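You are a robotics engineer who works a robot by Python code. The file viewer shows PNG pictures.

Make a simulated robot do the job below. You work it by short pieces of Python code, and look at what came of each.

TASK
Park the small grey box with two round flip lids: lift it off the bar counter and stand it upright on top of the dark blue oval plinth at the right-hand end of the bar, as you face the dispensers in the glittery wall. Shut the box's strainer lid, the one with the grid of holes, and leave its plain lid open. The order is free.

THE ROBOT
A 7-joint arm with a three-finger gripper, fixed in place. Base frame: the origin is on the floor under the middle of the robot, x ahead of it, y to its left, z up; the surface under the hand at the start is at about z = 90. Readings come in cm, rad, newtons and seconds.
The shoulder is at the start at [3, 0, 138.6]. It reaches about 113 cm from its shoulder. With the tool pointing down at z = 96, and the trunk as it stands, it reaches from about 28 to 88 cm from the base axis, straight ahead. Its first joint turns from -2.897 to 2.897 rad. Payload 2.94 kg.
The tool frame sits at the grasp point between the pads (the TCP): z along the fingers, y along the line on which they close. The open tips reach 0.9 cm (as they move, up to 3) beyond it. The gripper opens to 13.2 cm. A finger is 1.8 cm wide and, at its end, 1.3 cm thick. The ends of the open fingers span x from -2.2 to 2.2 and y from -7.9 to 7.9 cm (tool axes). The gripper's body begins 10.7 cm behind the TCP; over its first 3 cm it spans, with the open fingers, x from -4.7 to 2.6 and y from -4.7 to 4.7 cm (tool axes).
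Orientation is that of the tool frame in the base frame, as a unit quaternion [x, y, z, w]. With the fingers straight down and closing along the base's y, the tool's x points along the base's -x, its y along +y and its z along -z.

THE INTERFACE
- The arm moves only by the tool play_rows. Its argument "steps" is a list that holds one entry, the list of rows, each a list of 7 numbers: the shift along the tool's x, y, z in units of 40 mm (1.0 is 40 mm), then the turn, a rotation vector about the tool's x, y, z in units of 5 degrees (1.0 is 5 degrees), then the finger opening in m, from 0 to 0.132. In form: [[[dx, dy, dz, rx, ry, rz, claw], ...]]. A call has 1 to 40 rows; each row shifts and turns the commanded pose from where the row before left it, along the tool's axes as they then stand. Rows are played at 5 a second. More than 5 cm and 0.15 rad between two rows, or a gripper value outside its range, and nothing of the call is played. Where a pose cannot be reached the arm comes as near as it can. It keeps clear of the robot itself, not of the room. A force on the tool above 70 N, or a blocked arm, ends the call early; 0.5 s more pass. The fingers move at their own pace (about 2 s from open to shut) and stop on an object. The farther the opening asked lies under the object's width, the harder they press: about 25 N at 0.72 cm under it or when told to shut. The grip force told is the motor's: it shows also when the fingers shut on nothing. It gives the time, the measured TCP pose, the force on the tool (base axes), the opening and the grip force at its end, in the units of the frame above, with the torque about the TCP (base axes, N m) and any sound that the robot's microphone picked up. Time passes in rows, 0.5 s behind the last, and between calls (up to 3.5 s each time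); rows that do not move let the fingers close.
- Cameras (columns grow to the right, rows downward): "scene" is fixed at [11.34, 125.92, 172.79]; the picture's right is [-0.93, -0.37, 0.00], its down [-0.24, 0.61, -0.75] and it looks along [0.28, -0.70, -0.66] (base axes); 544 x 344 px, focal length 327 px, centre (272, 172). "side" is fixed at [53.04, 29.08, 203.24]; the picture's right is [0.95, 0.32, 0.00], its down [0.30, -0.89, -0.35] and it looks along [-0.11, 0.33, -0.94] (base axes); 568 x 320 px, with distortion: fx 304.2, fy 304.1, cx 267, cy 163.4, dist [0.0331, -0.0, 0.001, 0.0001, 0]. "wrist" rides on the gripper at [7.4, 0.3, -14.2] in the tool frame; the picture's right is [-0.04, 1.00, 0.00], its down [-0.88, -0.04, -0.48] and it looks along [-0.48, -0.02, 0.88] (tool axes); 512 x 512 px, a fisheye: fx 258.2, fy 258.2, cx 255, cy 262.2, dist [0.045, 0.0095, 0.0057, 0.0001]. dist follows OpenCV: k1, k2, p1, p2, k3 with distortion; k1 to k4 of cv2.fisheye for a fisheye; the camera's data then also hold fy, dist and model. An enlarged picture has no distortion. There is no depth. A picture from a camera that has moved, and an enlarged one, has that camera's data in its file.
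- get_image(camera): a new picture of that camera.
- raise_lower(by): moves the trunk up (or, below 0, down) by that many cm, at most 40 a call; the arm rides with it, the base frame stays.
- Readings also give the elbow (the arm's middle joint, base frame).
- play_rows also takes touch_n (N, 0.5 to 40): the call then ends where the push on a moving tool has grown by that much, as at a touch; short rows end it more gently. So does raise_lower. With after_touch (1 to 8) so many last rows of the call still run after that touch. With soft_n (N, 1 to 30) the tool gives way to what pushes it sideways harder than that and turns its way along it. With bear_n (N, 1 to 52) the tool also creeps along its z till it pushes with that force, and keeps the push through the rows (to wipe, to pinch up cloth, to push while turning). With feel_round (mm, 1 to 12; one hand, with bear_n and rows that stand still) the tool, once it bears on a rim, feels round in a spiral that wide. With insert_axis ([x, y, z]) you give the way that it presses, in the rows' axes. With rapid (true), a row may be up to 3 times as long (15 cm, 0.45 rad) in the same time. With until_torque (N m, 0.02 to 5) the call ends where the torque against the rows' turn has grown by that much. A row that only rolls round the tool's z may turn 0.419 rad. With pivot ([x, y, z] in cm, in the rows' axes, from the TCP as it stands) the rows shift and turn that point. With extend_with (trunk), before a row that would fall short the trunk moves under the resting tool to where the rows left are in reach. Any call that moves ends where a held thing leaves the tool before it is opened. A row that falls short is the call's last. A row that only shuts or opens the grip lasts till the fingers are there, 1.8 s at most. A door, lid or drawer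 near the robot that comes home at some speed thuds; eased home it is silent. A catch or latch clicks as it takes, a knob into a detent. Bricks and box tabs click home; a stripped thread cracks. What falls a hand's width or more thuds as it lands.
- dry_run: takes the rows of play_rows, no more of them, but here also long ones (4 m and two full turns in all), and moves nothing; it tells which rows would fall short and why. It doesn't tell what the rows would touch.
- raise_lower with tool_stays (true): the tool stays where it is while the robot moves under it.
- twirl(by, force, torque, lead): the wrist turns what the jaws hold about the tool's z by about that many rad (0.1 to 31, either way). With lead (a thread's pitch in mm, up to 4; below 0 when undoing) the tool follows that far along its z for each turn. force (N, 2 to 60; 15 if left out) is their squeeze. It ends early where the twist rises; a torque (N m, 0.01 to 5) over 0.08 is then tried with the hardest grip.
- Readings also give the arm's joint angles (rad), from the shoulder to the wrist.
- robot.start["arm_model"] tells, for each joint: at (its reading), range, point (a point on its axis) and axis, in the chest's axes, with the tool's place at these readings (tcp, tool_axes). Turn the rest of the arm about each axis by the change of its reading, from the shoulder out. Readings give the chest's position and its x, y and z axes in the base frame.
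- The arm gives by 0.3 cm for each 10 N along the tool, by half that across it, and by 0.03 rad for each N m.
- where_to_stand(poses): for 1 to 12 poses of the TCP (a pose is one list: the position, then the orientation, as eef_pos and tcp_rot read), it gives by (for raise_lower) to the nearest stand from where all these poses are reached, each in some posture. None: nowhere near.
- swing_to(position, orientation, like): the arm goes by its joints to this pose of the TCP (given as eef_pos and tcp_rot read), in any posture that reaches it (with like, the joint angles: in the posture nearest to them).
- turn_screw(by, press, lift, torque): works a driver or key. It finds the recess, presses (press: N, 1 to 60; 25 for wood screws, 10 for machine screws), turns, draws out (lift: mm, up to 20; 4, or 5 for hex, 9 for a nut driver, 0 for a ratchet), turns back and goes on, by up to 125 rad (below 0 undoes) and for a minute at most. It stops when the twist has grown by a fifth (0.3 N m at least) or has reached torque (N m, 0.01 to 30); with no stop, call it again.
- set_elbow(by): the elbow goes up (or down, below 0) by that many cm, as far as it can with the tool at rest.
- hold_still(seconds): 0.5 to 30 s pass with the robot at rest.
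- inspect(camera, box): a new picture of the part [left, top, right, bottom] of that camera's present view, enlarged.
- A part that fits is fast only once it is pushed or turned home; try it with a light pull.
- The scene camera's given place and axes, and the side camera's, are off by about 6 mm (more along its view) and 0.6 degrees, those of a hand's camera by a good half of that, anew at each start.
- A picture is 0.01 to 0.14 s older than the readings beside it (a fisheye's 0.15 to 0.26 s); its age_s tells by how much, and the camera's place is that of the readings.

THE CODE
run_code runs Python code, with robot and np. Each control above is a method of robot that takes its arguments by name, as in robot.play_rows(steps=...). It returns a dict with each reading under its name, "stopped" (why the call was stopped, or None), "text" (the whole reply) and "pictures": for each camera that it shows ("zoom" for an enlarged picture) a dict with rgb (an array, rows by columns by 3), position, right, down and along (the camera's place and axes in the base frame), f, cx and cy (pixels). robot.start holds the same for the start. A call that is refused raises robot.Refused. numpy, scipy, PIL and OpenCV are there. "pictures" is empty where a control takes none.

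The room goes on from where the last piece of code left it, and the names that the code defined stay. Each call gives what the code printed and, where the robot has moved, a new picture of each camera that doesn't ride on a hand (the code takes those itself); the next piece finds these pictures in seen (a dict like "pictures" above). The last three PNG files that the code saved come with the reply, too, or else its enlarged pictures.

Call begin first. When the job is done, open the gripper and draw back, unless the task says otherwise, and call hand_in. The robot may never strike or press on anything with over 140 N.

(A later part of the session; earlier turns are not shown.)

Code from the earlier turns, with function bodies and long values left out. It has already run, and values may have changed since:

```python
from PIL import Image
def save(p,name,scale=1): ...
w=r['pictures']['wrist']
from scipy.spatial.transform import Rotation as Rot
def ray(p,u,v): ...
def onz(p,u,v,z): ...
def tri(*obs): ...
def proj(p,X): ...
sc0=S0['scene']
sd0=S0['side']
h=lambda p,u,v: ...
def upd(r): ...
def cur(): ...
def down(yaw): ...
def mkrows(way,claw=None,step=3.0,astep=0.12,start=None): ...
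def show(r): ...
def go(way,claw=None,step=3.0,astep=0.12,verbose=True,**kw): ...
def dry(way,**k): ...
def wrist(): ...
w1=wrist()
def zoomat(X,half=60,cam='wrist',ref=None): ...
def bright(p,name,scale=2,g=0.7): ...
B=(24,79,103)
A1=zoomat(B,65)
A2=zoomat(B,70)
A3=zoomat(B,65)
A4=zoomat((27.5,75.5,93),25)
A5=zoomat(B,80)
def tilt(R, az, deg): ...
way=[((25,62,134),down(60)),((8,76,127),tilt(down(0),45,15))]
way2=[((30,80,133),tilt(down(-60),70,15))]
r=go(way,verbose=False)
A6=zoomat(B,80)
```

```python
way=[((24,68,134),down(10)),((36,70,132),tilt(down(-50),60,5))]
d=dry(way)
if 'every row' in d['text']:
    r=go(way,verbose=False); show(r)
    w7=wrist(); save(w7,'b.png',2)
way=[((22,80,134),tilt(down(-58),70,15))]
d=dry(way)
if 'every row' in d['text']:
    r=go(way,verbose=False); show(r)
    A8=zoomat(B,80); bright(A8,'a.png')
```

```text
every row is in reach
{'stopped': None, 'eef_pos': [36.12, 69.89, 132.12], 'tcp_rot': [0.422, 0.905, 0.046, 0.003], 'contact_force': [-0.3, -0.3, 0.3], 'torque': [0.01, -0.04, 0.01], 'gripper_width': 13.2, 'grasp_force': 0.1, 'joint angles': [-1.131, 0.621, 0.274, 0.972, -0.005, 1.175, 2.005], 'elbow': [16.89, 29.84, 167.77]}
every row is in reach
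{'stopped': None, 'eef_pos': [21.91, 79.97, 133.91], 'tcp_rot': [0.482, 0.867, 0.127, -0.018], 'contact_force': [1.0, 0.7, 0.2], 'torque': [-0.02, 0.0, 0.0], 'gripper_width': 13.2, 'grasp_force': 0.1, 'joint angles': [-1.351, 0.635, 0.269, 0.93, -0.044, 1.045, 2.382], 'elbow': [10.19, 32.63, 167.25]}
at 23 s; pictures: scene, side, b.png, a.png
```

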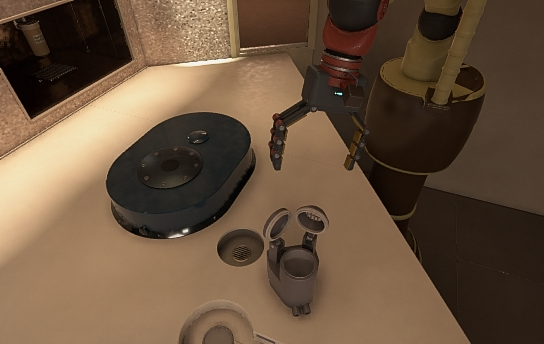

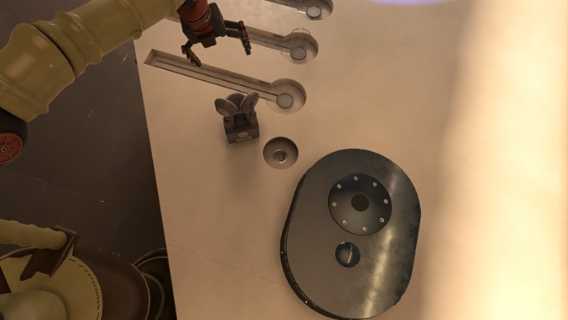

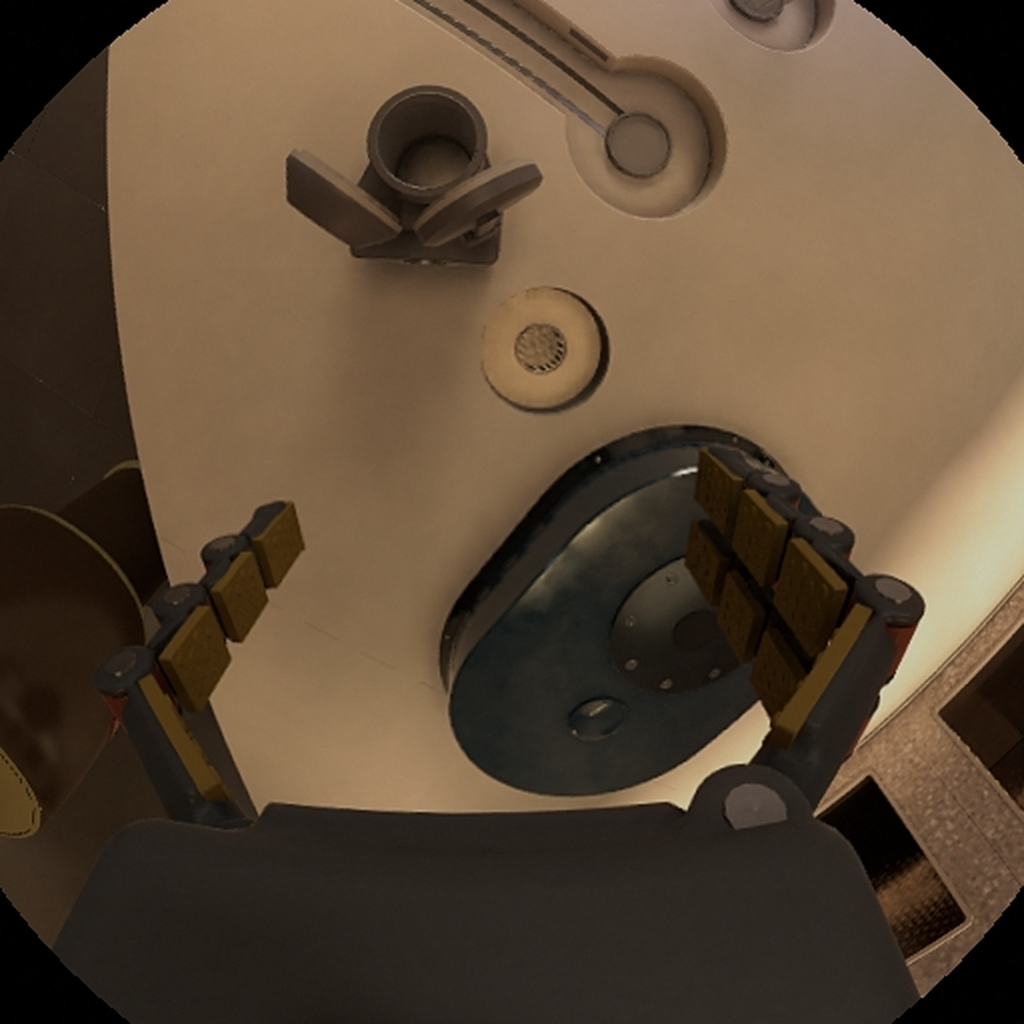

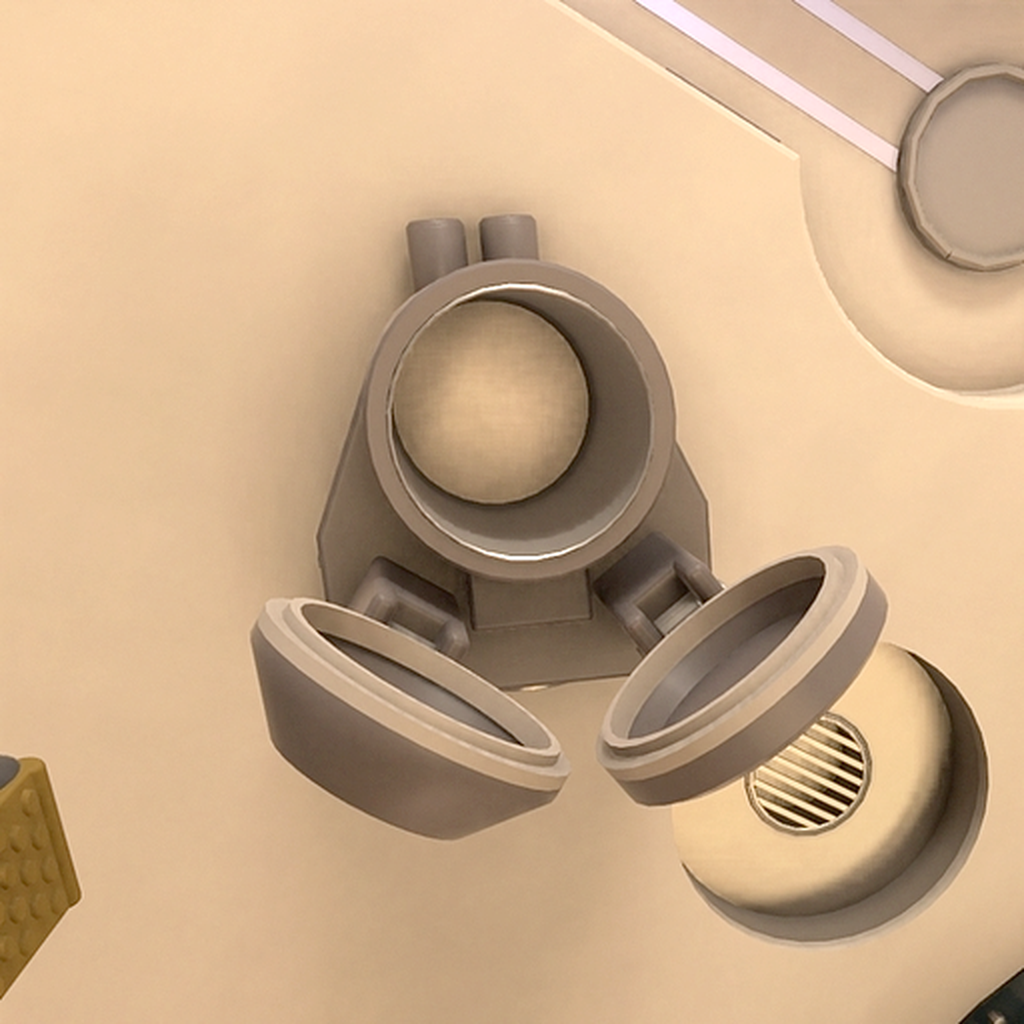

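```python
from scipy.optimize import least_squares
def corr(p,x):
    M=np.stack([p['right'],p['down'],p['along']],1)
    q=dict(p); M2=M@Rot.from_rotvec(x[3:6]).as_matrix()
    q['position']=np.array(p['position'])+M@x[:3]; q['right'],q['down'],q['along']=M2.T
    return q
V={'A1':A1,'A2':A2,'A3':A3,'A5':A5,'A6':A6,'A8':A8,'w1':w1,'w7':w7,'w':w}
F={
'topL':[('A1',622,252),('A2',337,268),('A3',553,188),('A5',617,238),('A6',280,360)],
'botL':[('A1',572,138),('A2',358,198),('A3',570,77),('A5',575,102),('A6',275,268)],
'topR':[('A1',178,352),('A3',215,458),('A5',233,288)],
'botR':[('A1',187,229),('A3',268,315),('A5',246,150)],
's1':[('A2',388,248),('A3',605,192),('A6',314,326)],
's2':[('A2',503,260),('A3',685,280),('A6',416,297)],
's3':[('A2',396,202),('A3',612,117),('A6',309,263)],
's4':[('A2',500,213),('A3',682,198),('A6',402,236)],
'kneeL':[('A2',541,281),('A3',704,326),('A6',458,311),('A8',319,538)],
'ppin':[('A1',316,508),('A3',311,574),('A5',344,463)],
'spinI':[('A1',547,458),('A5',545,439)],
'spinO':[('A3',630,447),('A6',423,450)],
'button':[('A1',387,251),('A3',380,279),('A5',416,208)],
'grid':[('A1',700,587),('A3',532,533),('A2',348,488),('A5',687,627),('A6',346,620)],
'drain':[('A2',97,663),('w1',466,450),('A6',223,713),('A8',808,771),('w7',540,348),('w',821,291)],
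'coaster':[('A2',711,906),('A6',799,721),('w7',638,146),('w',963,271),('w1',594,565)],
'dome':[('w',614,562),('w1',99,436),('w7',598,718)],
}
names=list(F)
X0=np.array([tri(*[h(V[a],u,v) for a,u,v in F[n]])[0] for n in names])
def res(x):
    C={k:corr(p,x[:6]) for k,p in V.items()}; X=x[6:].reshape(-1,3); out=[]
    for n,P in zip(names,X):
        for a,u,v in F[n]:
            o,d=ray(*h(C[a],u,v)); e=(P-o); out+=list(np.cross(d,e)/np.linalg.norm(e)/(0.002 if a[0]=='A' else 0.004))
    return np.r_[out,x[:3]/0.35,x[3:6]/0.006]
s=least_squares(res,np.r_[np.zeros(6),X0.ravel()],loss='soft_l1')
xw=s.x[:6]; print(xw.round(4), np.sqrt(np.mean(s.fun**2)))
PT=dict(zip(names,s.x[6:].reshape(-1,3)))
C={k:corr(p,xw) for k,p in V.items()}
for n in names: print(n,PT[n].round(2),tri(*[h(C[a],u,v) for a,u,v in F[n]])[1])
def fitcircle(obs,c0,n0,r0,fixn=False):
    def rs(x):
        c=x[:3]; n=np.array(n0,float) if fixn else Rot.from_rotvec(x[4:7]).apply(n0); out=[]
        e1=np.cross(n,[0.3,0.5,0.7]); e1/=np.linalg.norm(e1); e2=np.cross(n,e1)
        t=np.linspace(0,2*np.pi,720); P=c+x[3]*(np.outer(np.cos(t),e1)+np.outer(np.sin(t),e2))
        for p,u,v in obs:
            o,d=ray(*h(p,u,v)); out.append(np.min(np.linalg.norm(np.cross(P-o,d),axis=1)))
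        return np.r_[out,x[4:7]*0.01]
    s=least_squares(rs,np.r_[c0,r0,0,0,0],diff_step=None,x_scale=[1,1,1,1,.1,.1,.1])
    n=np.array(n0,float) if fixn else Rot.from_rotvec(s.x[4:7]).apply(n0)
    return s.x[:3].round(2),round(s.x[3],2),n.round(3),np.abs(s.fun).max().round(2)
mo=[(C['A8'],*q) for q in [(520,259),(677,420),(520,579),(365,420),(632,308),(410,532)]]+[(C['A2'],*q) for q in [(817,585),(655,743),(650,435),(520,690)]]+[(C['A6'],*q) for q in [(794,535),(625,687),(660,413)]]+[(C['A1'],480,802),(C['A3'],620,808),(C['A5'],465,489)]
print('mouth',fitcircle(mo,[22.6,82,105],[0,0,1],4.4,True))
```

```text
[ 0.1885  0.2326 -0.5706  0.0026  0.0097  0.0044] 0.6805013136967027
topL [21.55 72.07 99.68] [0.13, 0.08, 0.15, 0.13, 0.12]
botL [21.54 72.07 91.06] [0.13, 0.05, 0.06, 0.15, 0.02]
topR [32.11 78.89 99.2 ] [0.15, 0.13, 0.09]
botR [32.09 78.76 90.78] [0.18, 0.25, 0.11]
s1 [20.57 72.92 98.39] [0.01, 0.05, 0.07]
s2 [18.86 75.61 98.51] [0.01, 0.06, 0.07]
s3 [20.51 72.91 92.78] [0.03, 0.07, 0.07]
s4 [18.85 75.63 92.67] [0.04, 0.05, 0.07]
kneeL [ 18.42  76.42 100.15] [0.08, 0.19, 0.25, 0.13]
ppin [ 28.35  78.68 105.93] [0.16, 0.09, 0.11]
spinI [ 23.16  75.82 105.68] [0.1, 0.1]
spinO [ 20.13  75.49 107.02] [0.12, 0.12]
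button [27.05 75.11 96.93] [0.1, 0.01, 0.1]
grid [ 21.71  73.53 113.62] [0.28, 0.0, 0.12, 0.08, 0.09]
drain [42.44 74.77 87.2 ] [0.0, 0.04, 0.14, 0.08, 0.04, 0.16]
coaster [ 36.43 100.49  87.5 ] [0.16, 0.26, 0.06, 0.21, 0.55]
dome [ 74.89  43.47 101.14] [0.26, 0.01, 0.27]
mouth (array([ 22.1 ,  82.62, 105.6 ]), np.float64(4.45), array([0., 0., 1.]), np.float64(0.21))
at 23 s; pictures: none, as the robot has not moved
```

```python
sl=[(C['A8'],*q) for q in [(268,601),(400,700),(500,752),(568,765)]]+[(C['A6'],*q) for q in [(535,560),(512,690),(450,805),(515,483)]]+[(C['A2'],*q) for q in [(584,440),(510,590),(400,708)]]+[(C['A1'],*q) for q in [(468,620),(550,735),(750,818)]]+[(C['A3'],*q) for q in [(530,784),(380,745),(720,720)]]+[(C['A5'],*q) for q in [(477,630),(560,795),(700,861)]]
print('strainer rim',fitcircle(sl,[21.7,76.3,113.3],[0,1,0],4.4))
pl=[(C['A8'],*q) for q in [(598,748),(852,552),(740,697),(650,768),(820,625)]]+[(C['A1'],*q) for q in [(437,640),(370,810),(260,915)]]+[(C['A5'],*q) for q in [(447,650),(410,785),(310,898)]]+[(C['A3'],*q) for q in [(322,650),(275,850)]]
print('plain rim',fitcircle(pl,[28,80.3,113.3],[-0.93,0.36,0],4.4))
print('edge',[onz(sd0,*q,90).round(1) for q in [(128,0),(162,225),(177,319)]],[onz(sc0,*q,90).round(1) for q in [(290,56),(380,200),(468,343)]])
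for P in [(22.1,82.6,102.5),(22.1,82.6,118)]:
  for t in (0,2,4,6,10):
    print(P,t,robot.where_to_stand(poses=[[*P,*tilt(down(-42),48,t).as_quat()]])['text'].split('\n')[0])
r=robot.inspect(camera='scene',box=[255,30,400,185]); bright(r['pictures']['zoom'],'a.png')
r=robot.inspect(camera='scene',box=[330,0,544,290]); bright(r['pictures']['zoom'],'b.png')
```

```text
strainer rim (array([ 21.84,  76.18, 113.57]), np.float64(4.24), array([ 0.04 ,  0.999, -0.016]), np.float64(0.19))
plain rim (array([ 27.96,  80.33, 113.24]), np.float64(4.3), array([-0.949,  0.304,  0.051]), np.float64(0.2))
edge [array([-51.7, 128.3,  90. ]), array([10.7, 33.9, 90. ]), array([28.9,  7.7, 90. ])] [array([ 76.6, -70.1,  90. ]), array([ 5.5, 38.5, 90. ]), array([-20.7,  79. ,  90. ])]
(22.1, 82.6, 102.5) 0 by: None
(22.1, 82.6, 102.5) 2 by: None
(22.1, 82.6, 102.5) 4 by: None
(22.1, 82.6, 102.5) 6 by: -10.0
(22.1, 82.6, 102.5) 10 by: 0.0
(22.1, 82.6, 118) 0 by: None
(22.1, 82.6, 118) 2 by: None
(22.1, 82.6, 118) 4 by: None
(22.1, 82.6, 118) 6 by: None
(22.1, 82.6, 118) 10 by: 0.0
at 23 s; pictures: scene, side, a.png, b.png
```

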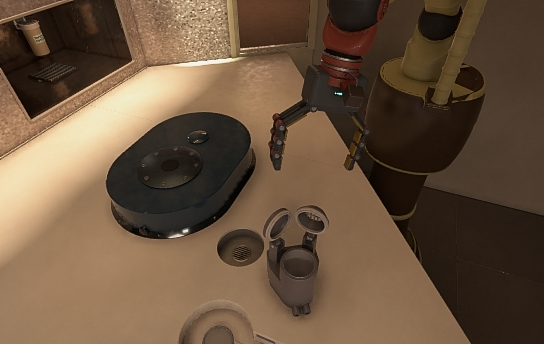

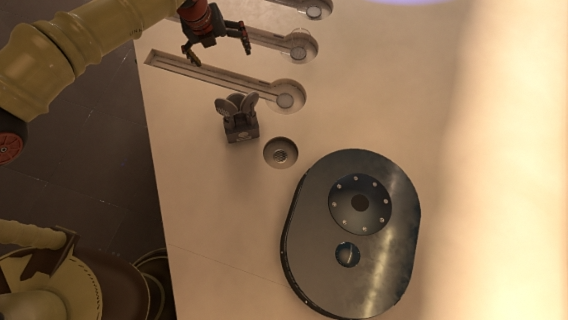

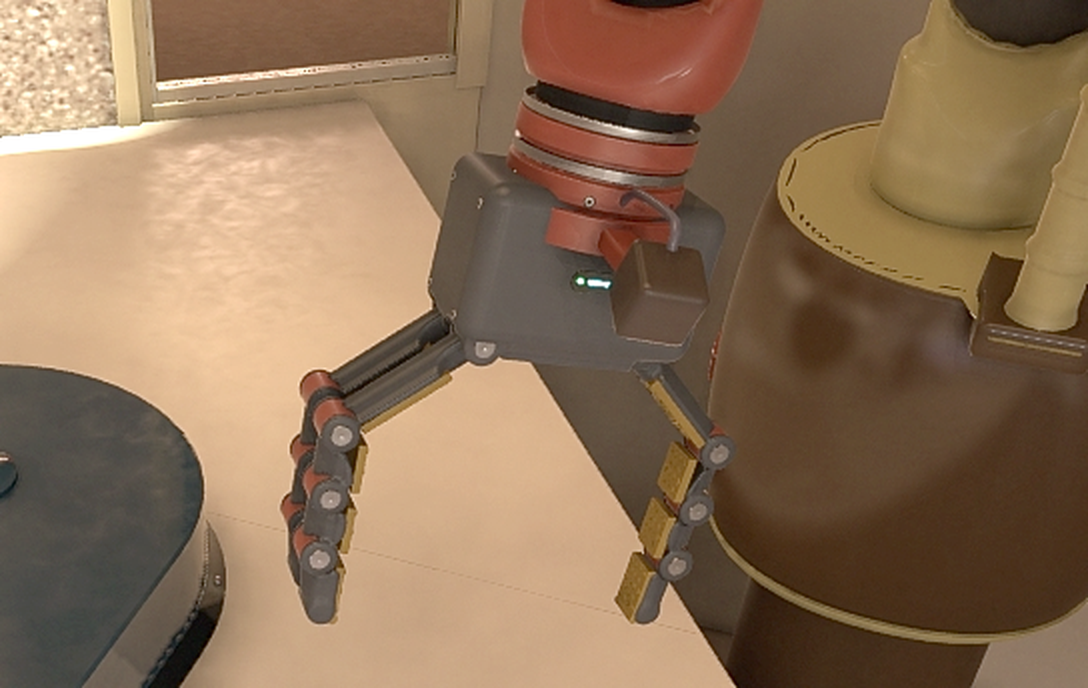

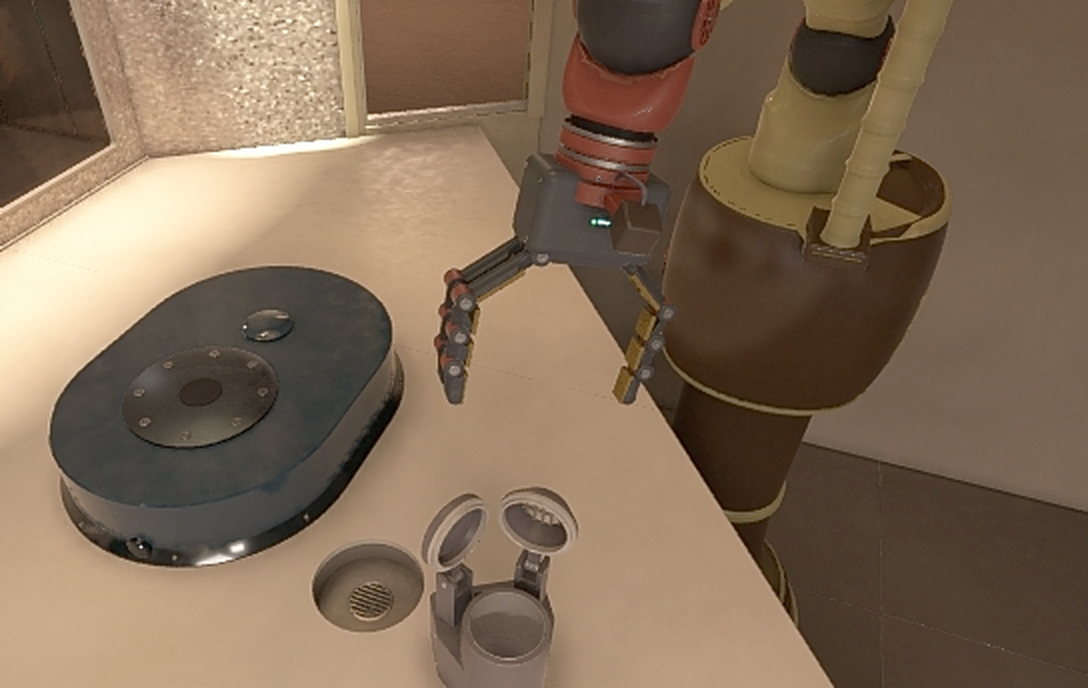

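```python
for t in (0,2,4,6):
    print(t); dry([((22.1,82.6,118),tilt(down(-42),48,t)),((22.1,82.6,110),None),((22.1,82.6,102.5),None)])
for P in [(22.1,82.6,102.5),(24,80,102.5),(22.1,80,102.5),(30,80,102.5),(84.4+2.9,0.4,102.5)]:
    print(P,robot.where_to_stand(poses=[[*P,*down(-42).as_quat()]])['text'].split('\n')[0])
```

```text
0
every row is in reach
2
every row is in reach
4
every row is in reach
6
every row is in reach
(22.1, 82.6, 102.5) by: None
(24, 80, 102.5) by: None
(22.1, 80, 102.5) by: -10.0
(30, 80, 102.5) by: None
(87.30000000000001, 0.4, 102.5) by: None
at 23 s; pictures: scene, side
```

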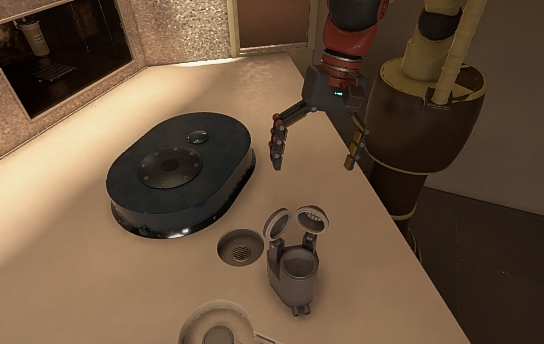

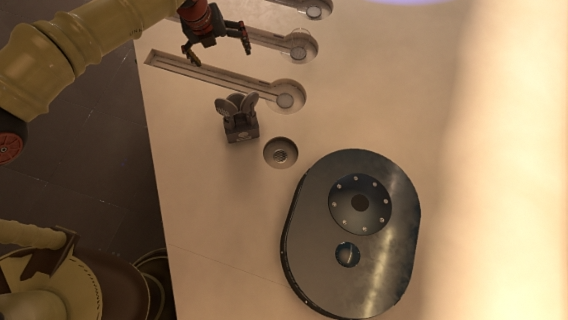

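```python
Hh=np.array([21.68,75.65,106.3]); az=86.5; f=np.array([np.cos(np.radians(az)),np.sin(np.radians(az)),0]); up=np.array([0,0,1.])
Rp=tilt(down(az-90),az,45)
def lidpt(th,r,n):
    t=np.radians(th); return Hh+r*(np.cos(t)*f+np.sin(t)*up)+n*(-np.sin(t)*f+np.cos(t)*up)
def tcp_for(th,r=8.0,n=3.2,R=Rp,tip=2.0): return lidpt(th,r,n)-tip*R.apply([0,0,1])
pre=tcp_for(90,n=8)
print(pre)
way=[((22,66,134),Rp),(pre,Rp)]
d=dry(way+[(tcp_for(t),Rp) for t in (90,60,30,0)])
if 'every row' in d['text']:
    r=go(way[:1],claw=0.0,verbose=False); 
    r=upd(robot.play_rows(steps=[[[0,0,0,0,0,0,0.0]]*3]))
    r=go(way[1:],step=2,verbose=False); show(r)
    wp=wrist(); bright(wp,'a.png')
    zs=zoomat((22,72,110),45,'scene'); bright(zs,'b.png')
    zd=zoomat((22,72,110),45,'side'); bright(zd,'c.png')
```

```text
[ 21.10527601  66.25334584 115.71421356]
every row is in reach
{'stopped': None, 'eef_pos': [21.2, 66.33, 115.98], 'tcp_rot': [0.028, 0.923, 0.383, 0.015], 'contact_force': [0.1, -0.5, 0.3], 'torque': [-0.01, -0.02, -0.02], 'gripper_width': 0.01, 'grasp_force': 18.6, 'joint angles': [-1.229, -0.267, 1.616, 0.984, 1.389, 0.197, -0.016], 'elbow': [8.48, 15.76, 160.7]}
at 30 s; pictures: scene, side, a.png, b.png, c.png
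```

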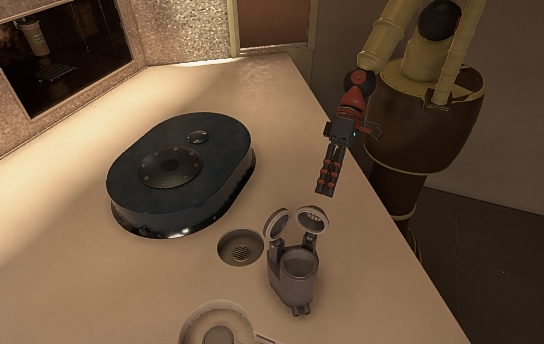

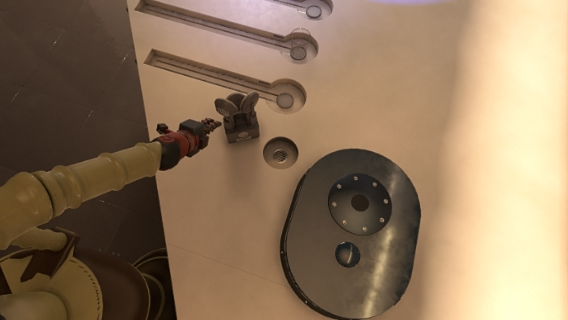

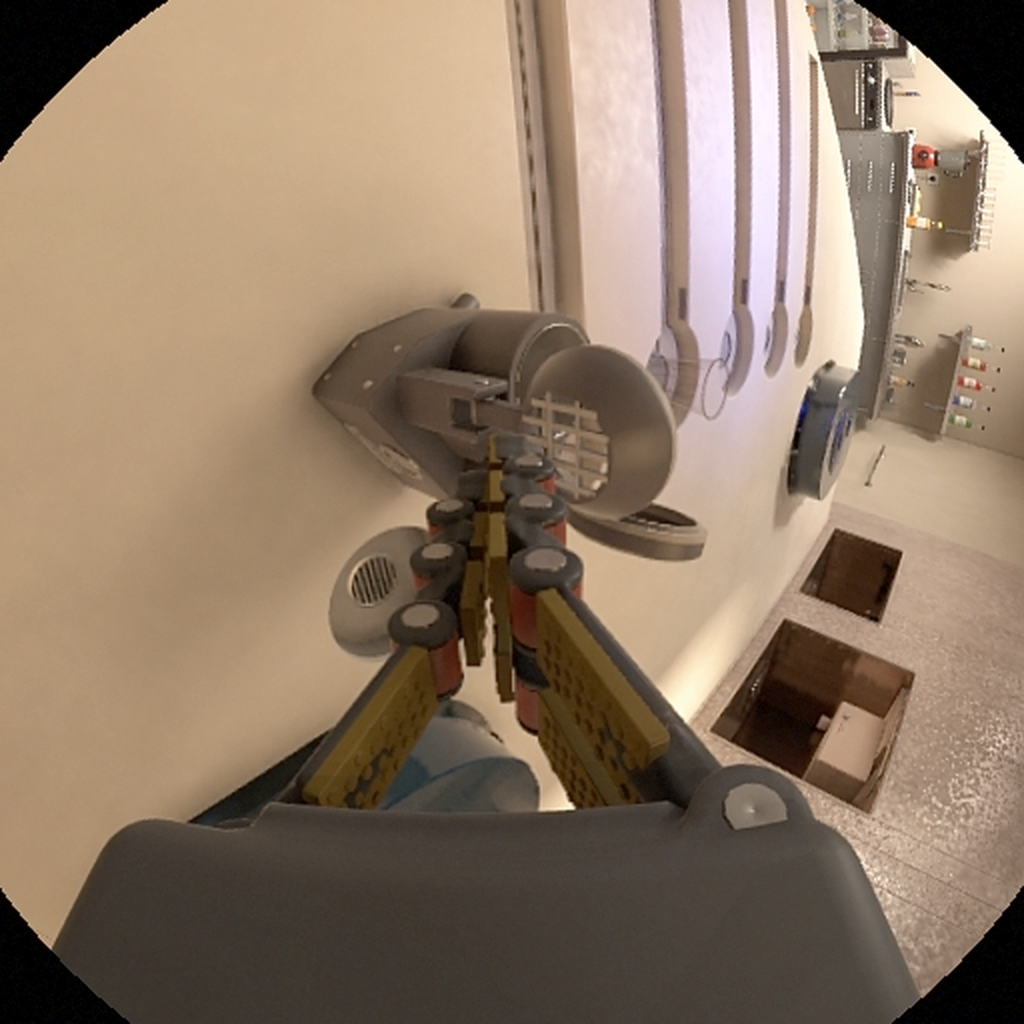

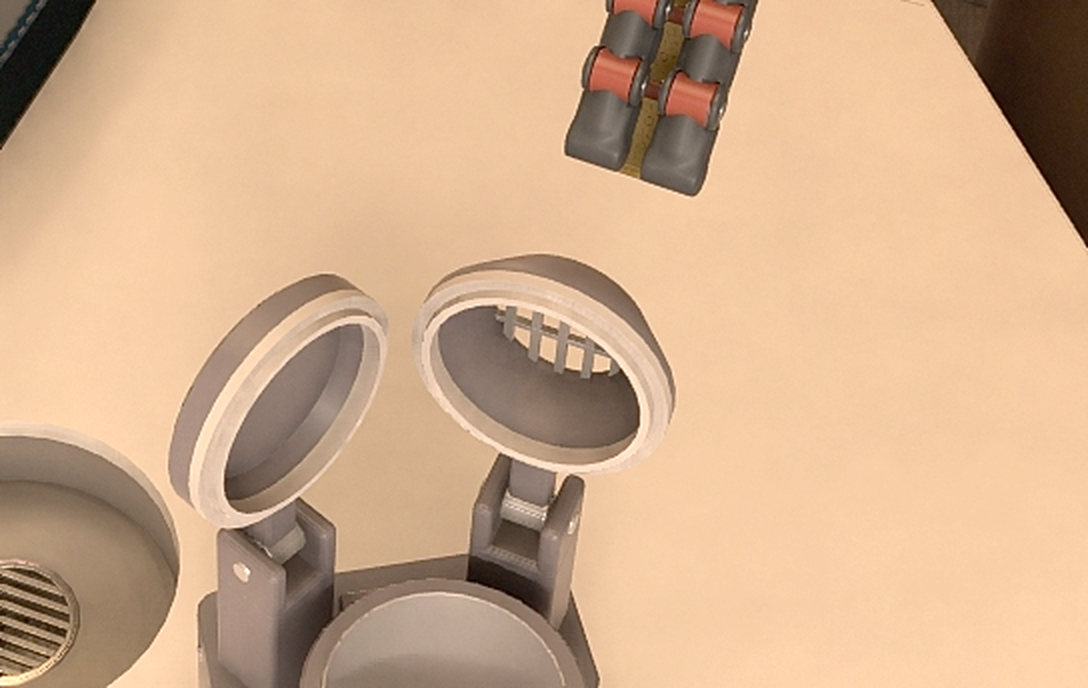

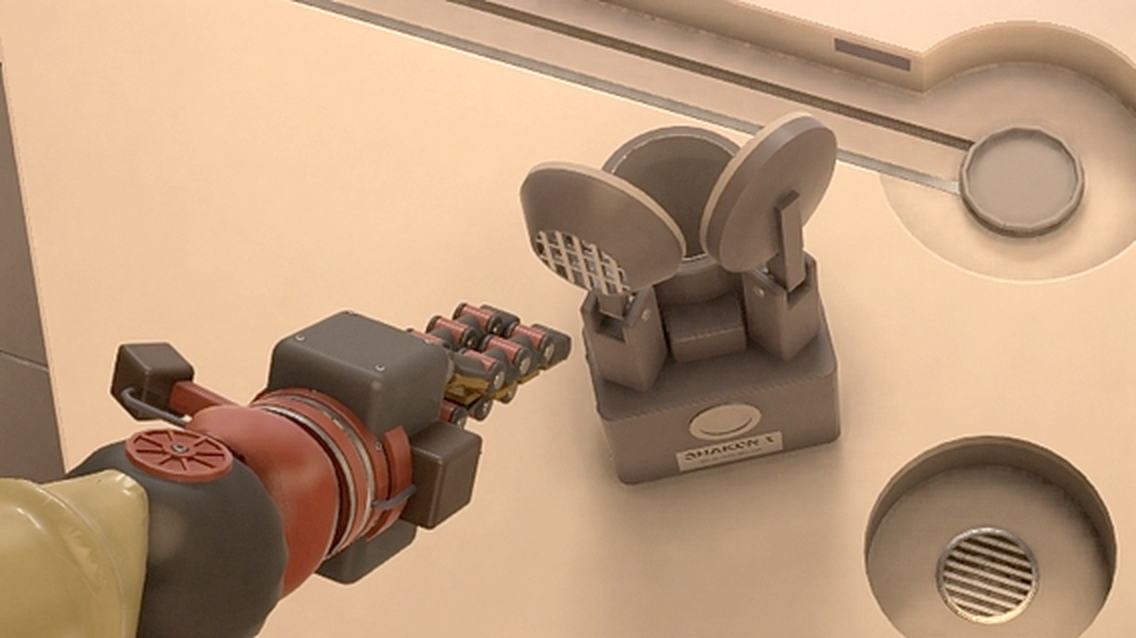

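```python
r0=upd(robot.hold_still(seconds=1)); print(r0['contact_force'])
r=go([(tcp_for(90,n=4.5),Rp)],step=1,touch_n=3,verbose=False); show(r)
r=go([(tcp_for(90),Rp),(tcp_for(82),Rp),(tcp_for(75),Rp)],step=0.3,touch_n=3,verbose=True)
r0=upd(robot.hold_still(seconds=1)); print(r0['contact_force'])
def views():
    global wz,zs,zd
    wz=zoomat((22,78,108),110); bright(wz,'a.png')
    zs=zoomat((22,78,104),50,'scene'); bright(zs,'b.png')
    zd=zoomat((22,72,110),45,'side'); bright(zd,'c.png')
views()
```

```text
[-0.6, -0.3, -0.7]
{'stopped': None, 'eef_pos': [21.26, 69.59, 115.93], 'tcp_rot': [0.029, 0.923, 0.384, 0.014], 'contact_force': [0.8, -0.6, -0.3], 'torque': [-0.01, 0.01, 0.0], 'gripper_width': 0.01, 'grasp_force': 18.0, 'joint angles': [-1.248, -0.105, 1.513, 0.937, 1.461, 0.182, -0.075], 'elbow': [9.72, 19.14, 161.23]}
time_s: 36.3
eef_pos: [21.48, 73.35, 115.97]
tcp_rot: [0.031, 0.924, 0.38, 0.01]
contact_force: [-0.5, -0.2, 0.0]
torque: [0.02, -0.01, 0.02]
gripper_width: 0.01
grasp_force: 18.8
joint angles: [-1.262, 0.054, 1.353, 0.935, 1.41, 0.178, -0.009]
elbow: [10.39, 22.88, 161.4]
joints allow a turn about the tool's z of: [4.014, -3.665]
trunk travel left (down, up): [-45.8, 8.2]
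chest position: [0.41, 0.67, 139.18]
chest axes: [[1.0, 0.0, -0.0019], [0.0, 1.0, -0.0054], [0.0019, 0.0054, 1.0]]
[-0.1, 0.1, -0.5]
at 37 s; pictures: scene, side, a.png, b.png, c.png
```

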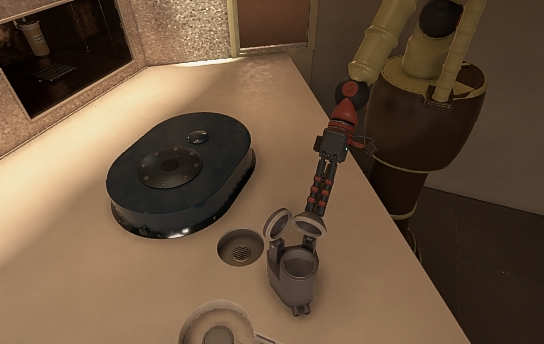

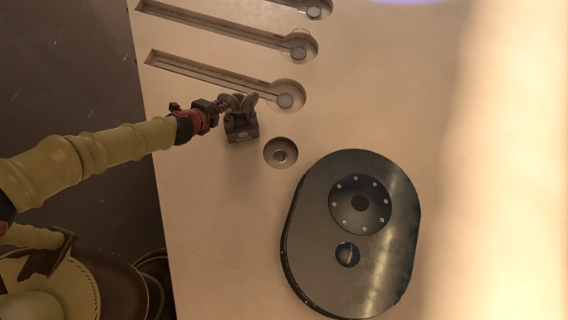

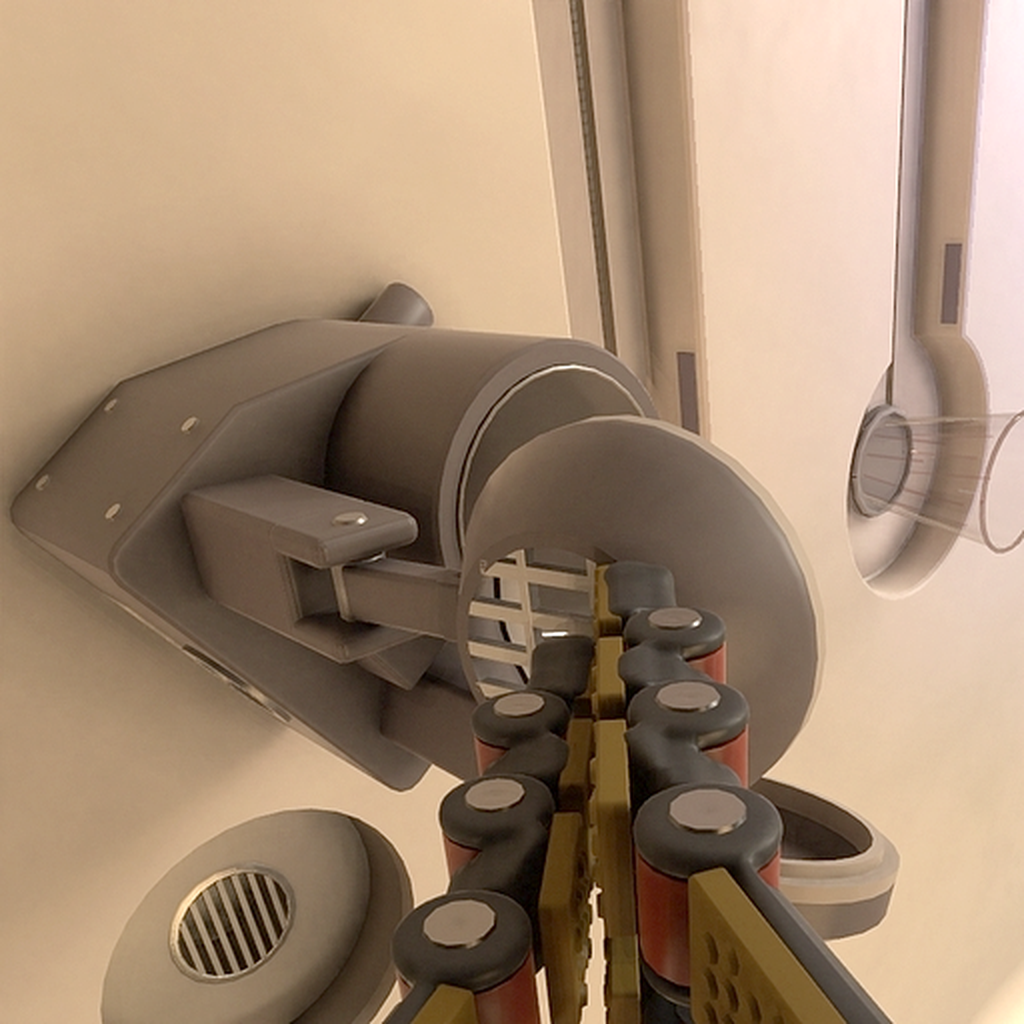

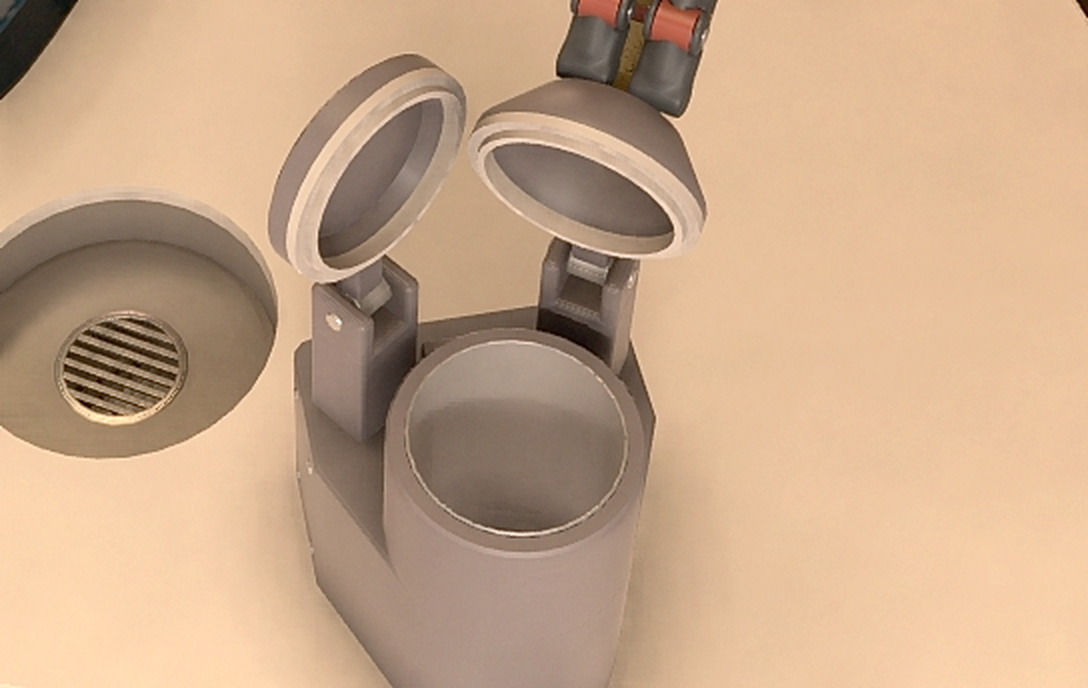

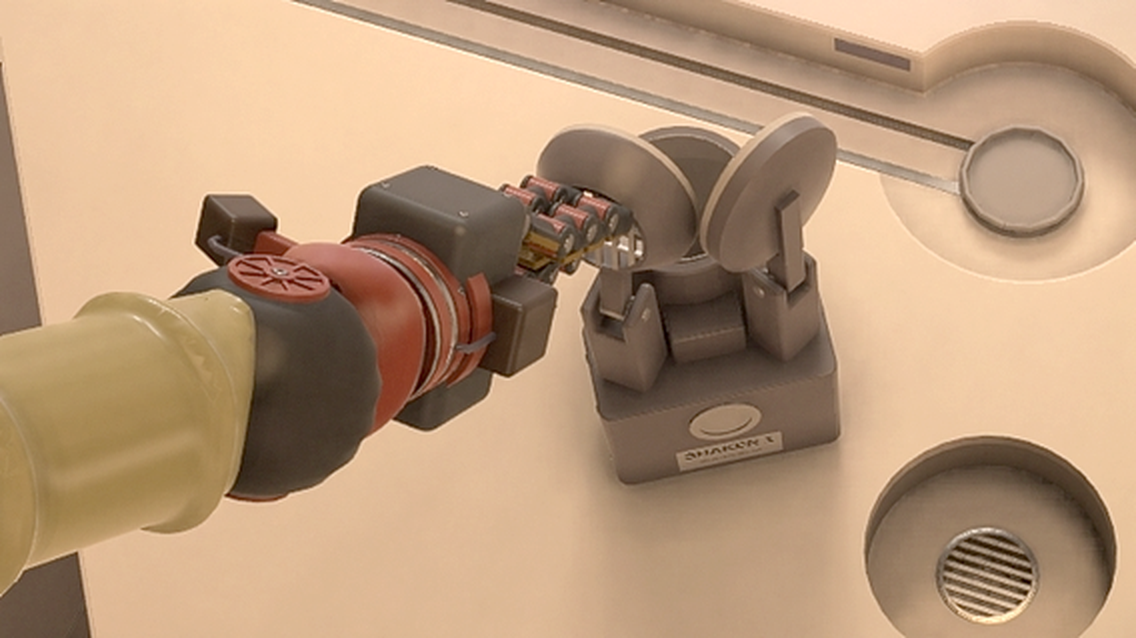

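```python
r=go([(tcp_for(t,r=7.5),Rp) for t in (67,60,52,45,37,30,22)],step=0.4,touch_n=3.5,verbose=True)
r0=upd(robot.hold_still(seconds=1)); print(r0['text'])
views()
```

```text
time_s: 42.1
eef_pos: [22.13, 80.28, 113.64]
tcp_rot: [0.026, 0.924, 0.382, 0.01]
contact_force: [0.3, 0.4, -0.3]
torque: [0.01, 0.0, 0.02]
gripper_width: 0.01
grasp_force: 18.9
joint angles: [-1.286, 0.346, 1.129, 0.852, 1.342, 0.166, 0.066]
elbow: [11.7, 29.09, 158.4]
joints allow a turn about the tool's z of: [4.014, -3.84]
trunk travel left (down, up): [-45.8, 8.2]
chest position: [0.32, 0.86, 139.3]
chest axes: [[1.0, 0.0, -0.002], [0.0, 1.0, -0.0062], [0.002, 0.0062, 1.0]]
time_s: 43.1
eef_pos: [22.12, 80.27, 113.67]
tcp_rot: [0.026, 0.924, 0.382, 0.011]
contact_force: [-0.2, 0.5, -0.3]
mean force: [0.05, -0.06, -0.18]
torque: [0.01, -0.02, -0.01]
gripper_width: 0.01
grasp_force: 18.7
joint angles: [-1.286, 0.346, 1.129, 0.852, 1.342, 0.166, 0.066]
elbow: [11.7, 29.09, 158.4]
trunk travel left (down, up): [-45.8, 8.2]
chest position: [0.31, 0.83, 139.3]
chest axes: [[1.0, 0.0, -0.0019], [0.0, 1.0, -0.006], [0.0019, 0.006, 1.0]]
at 43 s; pictures: scene, side, a.png, b.png, c.png
```

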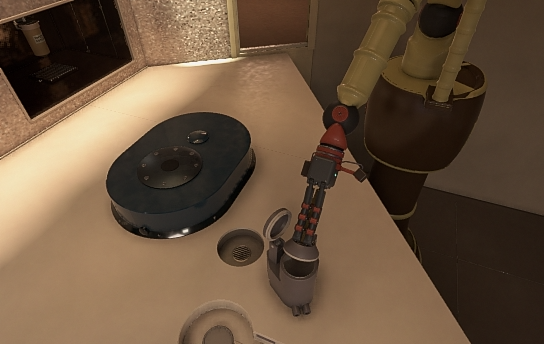

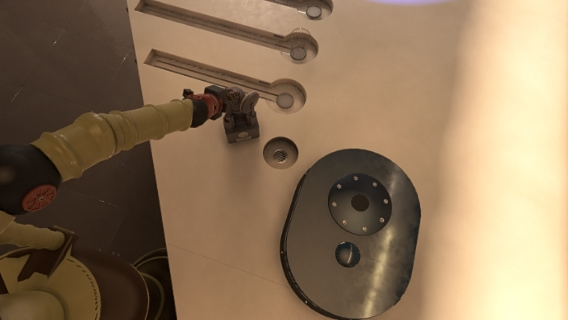

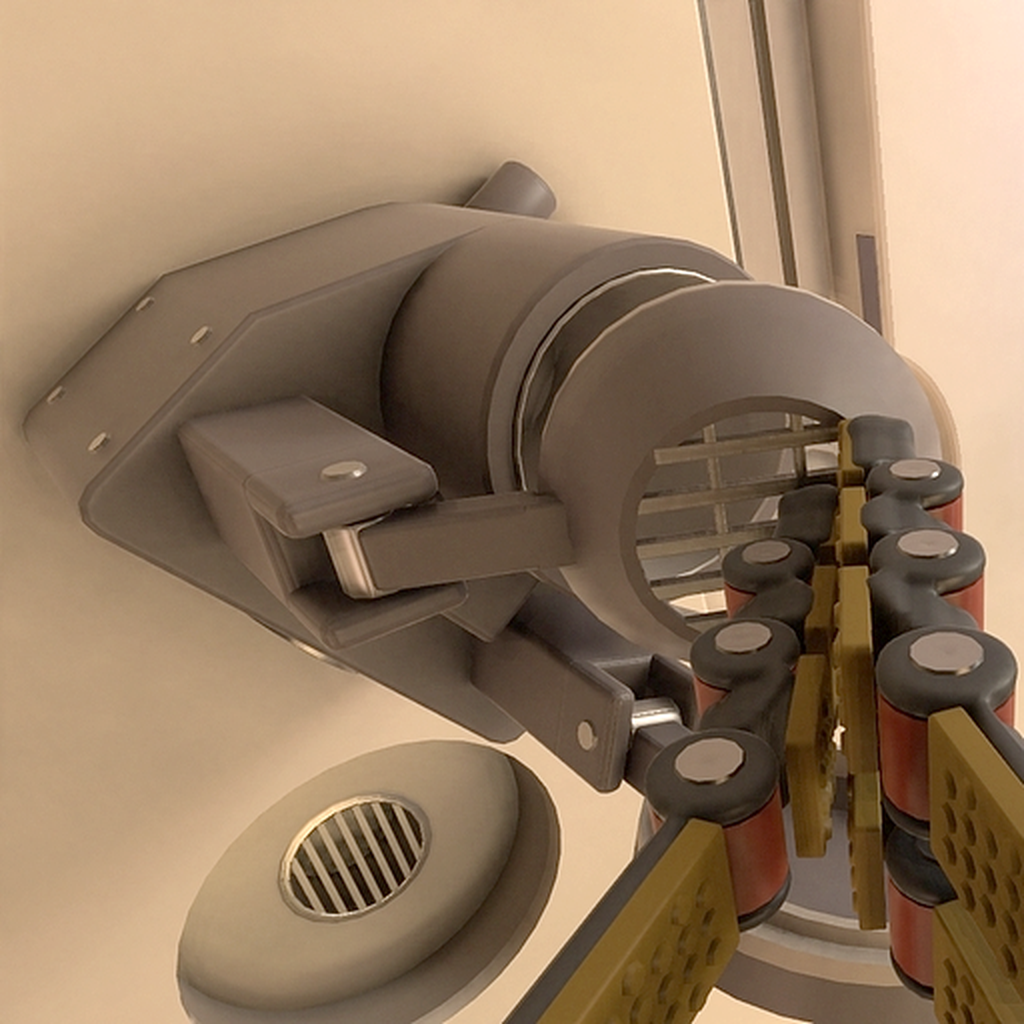

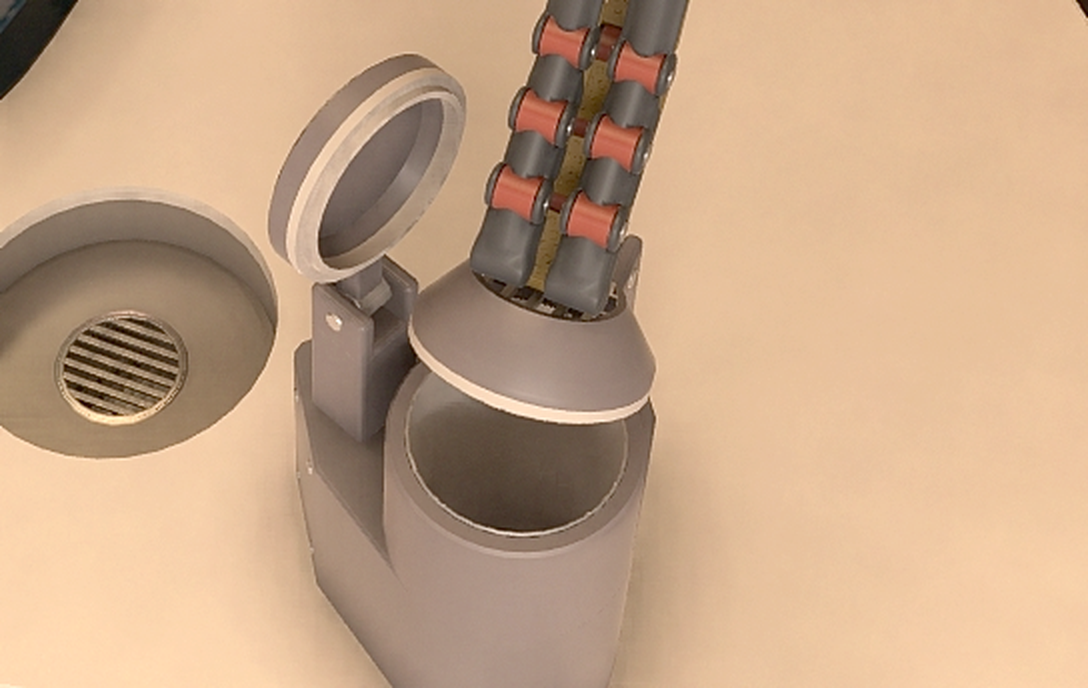

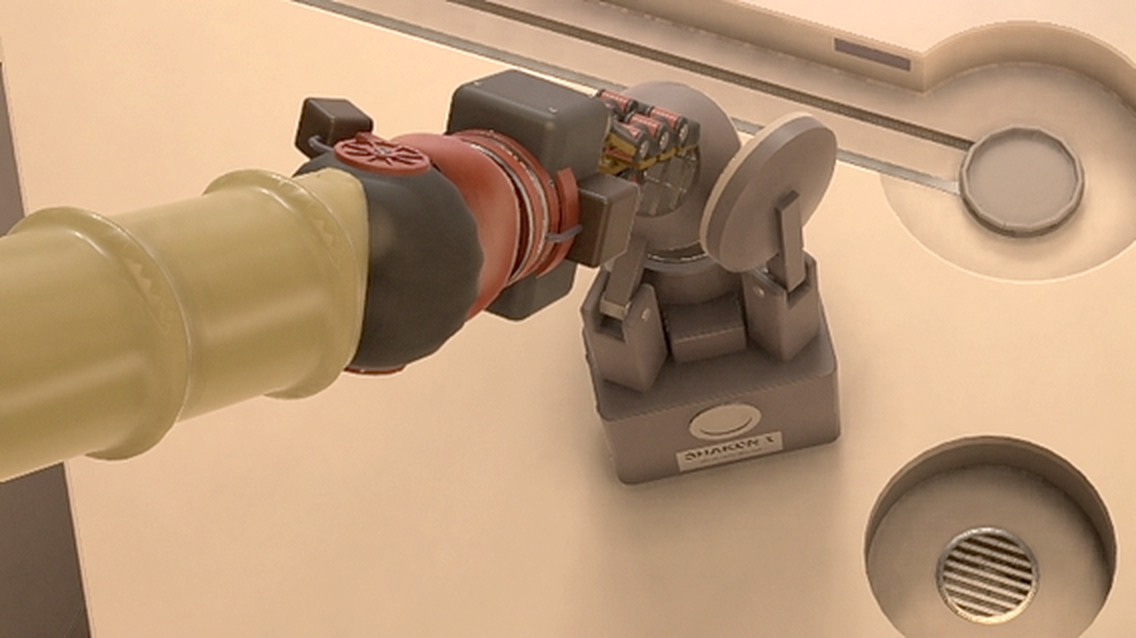

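```python
off=np.array([-0.2,0,0])
r=go([(tcp_for(t,r=7.5)+off,Rp) for t in (15,8,0,-6,-12)],step=0.2,touch_n=5,verbose=True)
r0=upd(robot.hold_still(seconds=1)); print(r0['text'])
views()
```

```text
time_s: 48.5
eef_pos: [21.88, 81.88, 110.11]
tcp_rot: [0.026, 0.924, 0.382, 0.011]
contact_force: [1.8, -0.8, 4.0]
torque: [-0.01, -0.01, -0.01]
gripper_width: 0.01
grasp_force: 18.5
joint angles: [-1.297, 0.442, 1.15, 0.74, 1.363, 0.155, 0.052]
elbow: [11.67, 30.91, 154.87]
joints allow a turn about the tool's z of: [4.014, -3.84]
trunk travel left (down, up): [-45.8, 8.2]
chest position: [0.18, 0.77, 139.22]
chest axes: [[1.0, 0.0, -0.002], [0.0, 1.0, -0.0056], [0.002, 0.0056, 1.0]]
stopped in row 25: the force on the tool changed by as much as was asked; the commanded pose now lies on the row's line, as far along as the tool got
time_s: 49.5
eef_pos: [21.88, 81.88, 110.12]
tcp_rot: [0.025, 0.923, 0.383, 0.012]
contact_force: [-0.2, -0.8, 2.7]
mean force: [0.51, -0.7, 3.23]
torque: [0.01, -0.02, 0.02]
gripper_width: 0.01
grasp_force: 19.3
joint angles: [-1.297, 0.44, 1.15, 0.74, 1.363, 0.155, 0.052]
elbow: [11.67, 30.91, 154.87]
trunk travel left (down, up): [-45.8, 8.2]
chest position: [0.19, 0.77, 139.22]
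chest axes: [[1.0, 0.0, -0.002], [0.0, 1.0, -0.0057], [0.002, 0.0057, 1.0]]
at 49 s; pictures: scene, side, a.png, b.png, c.png
```

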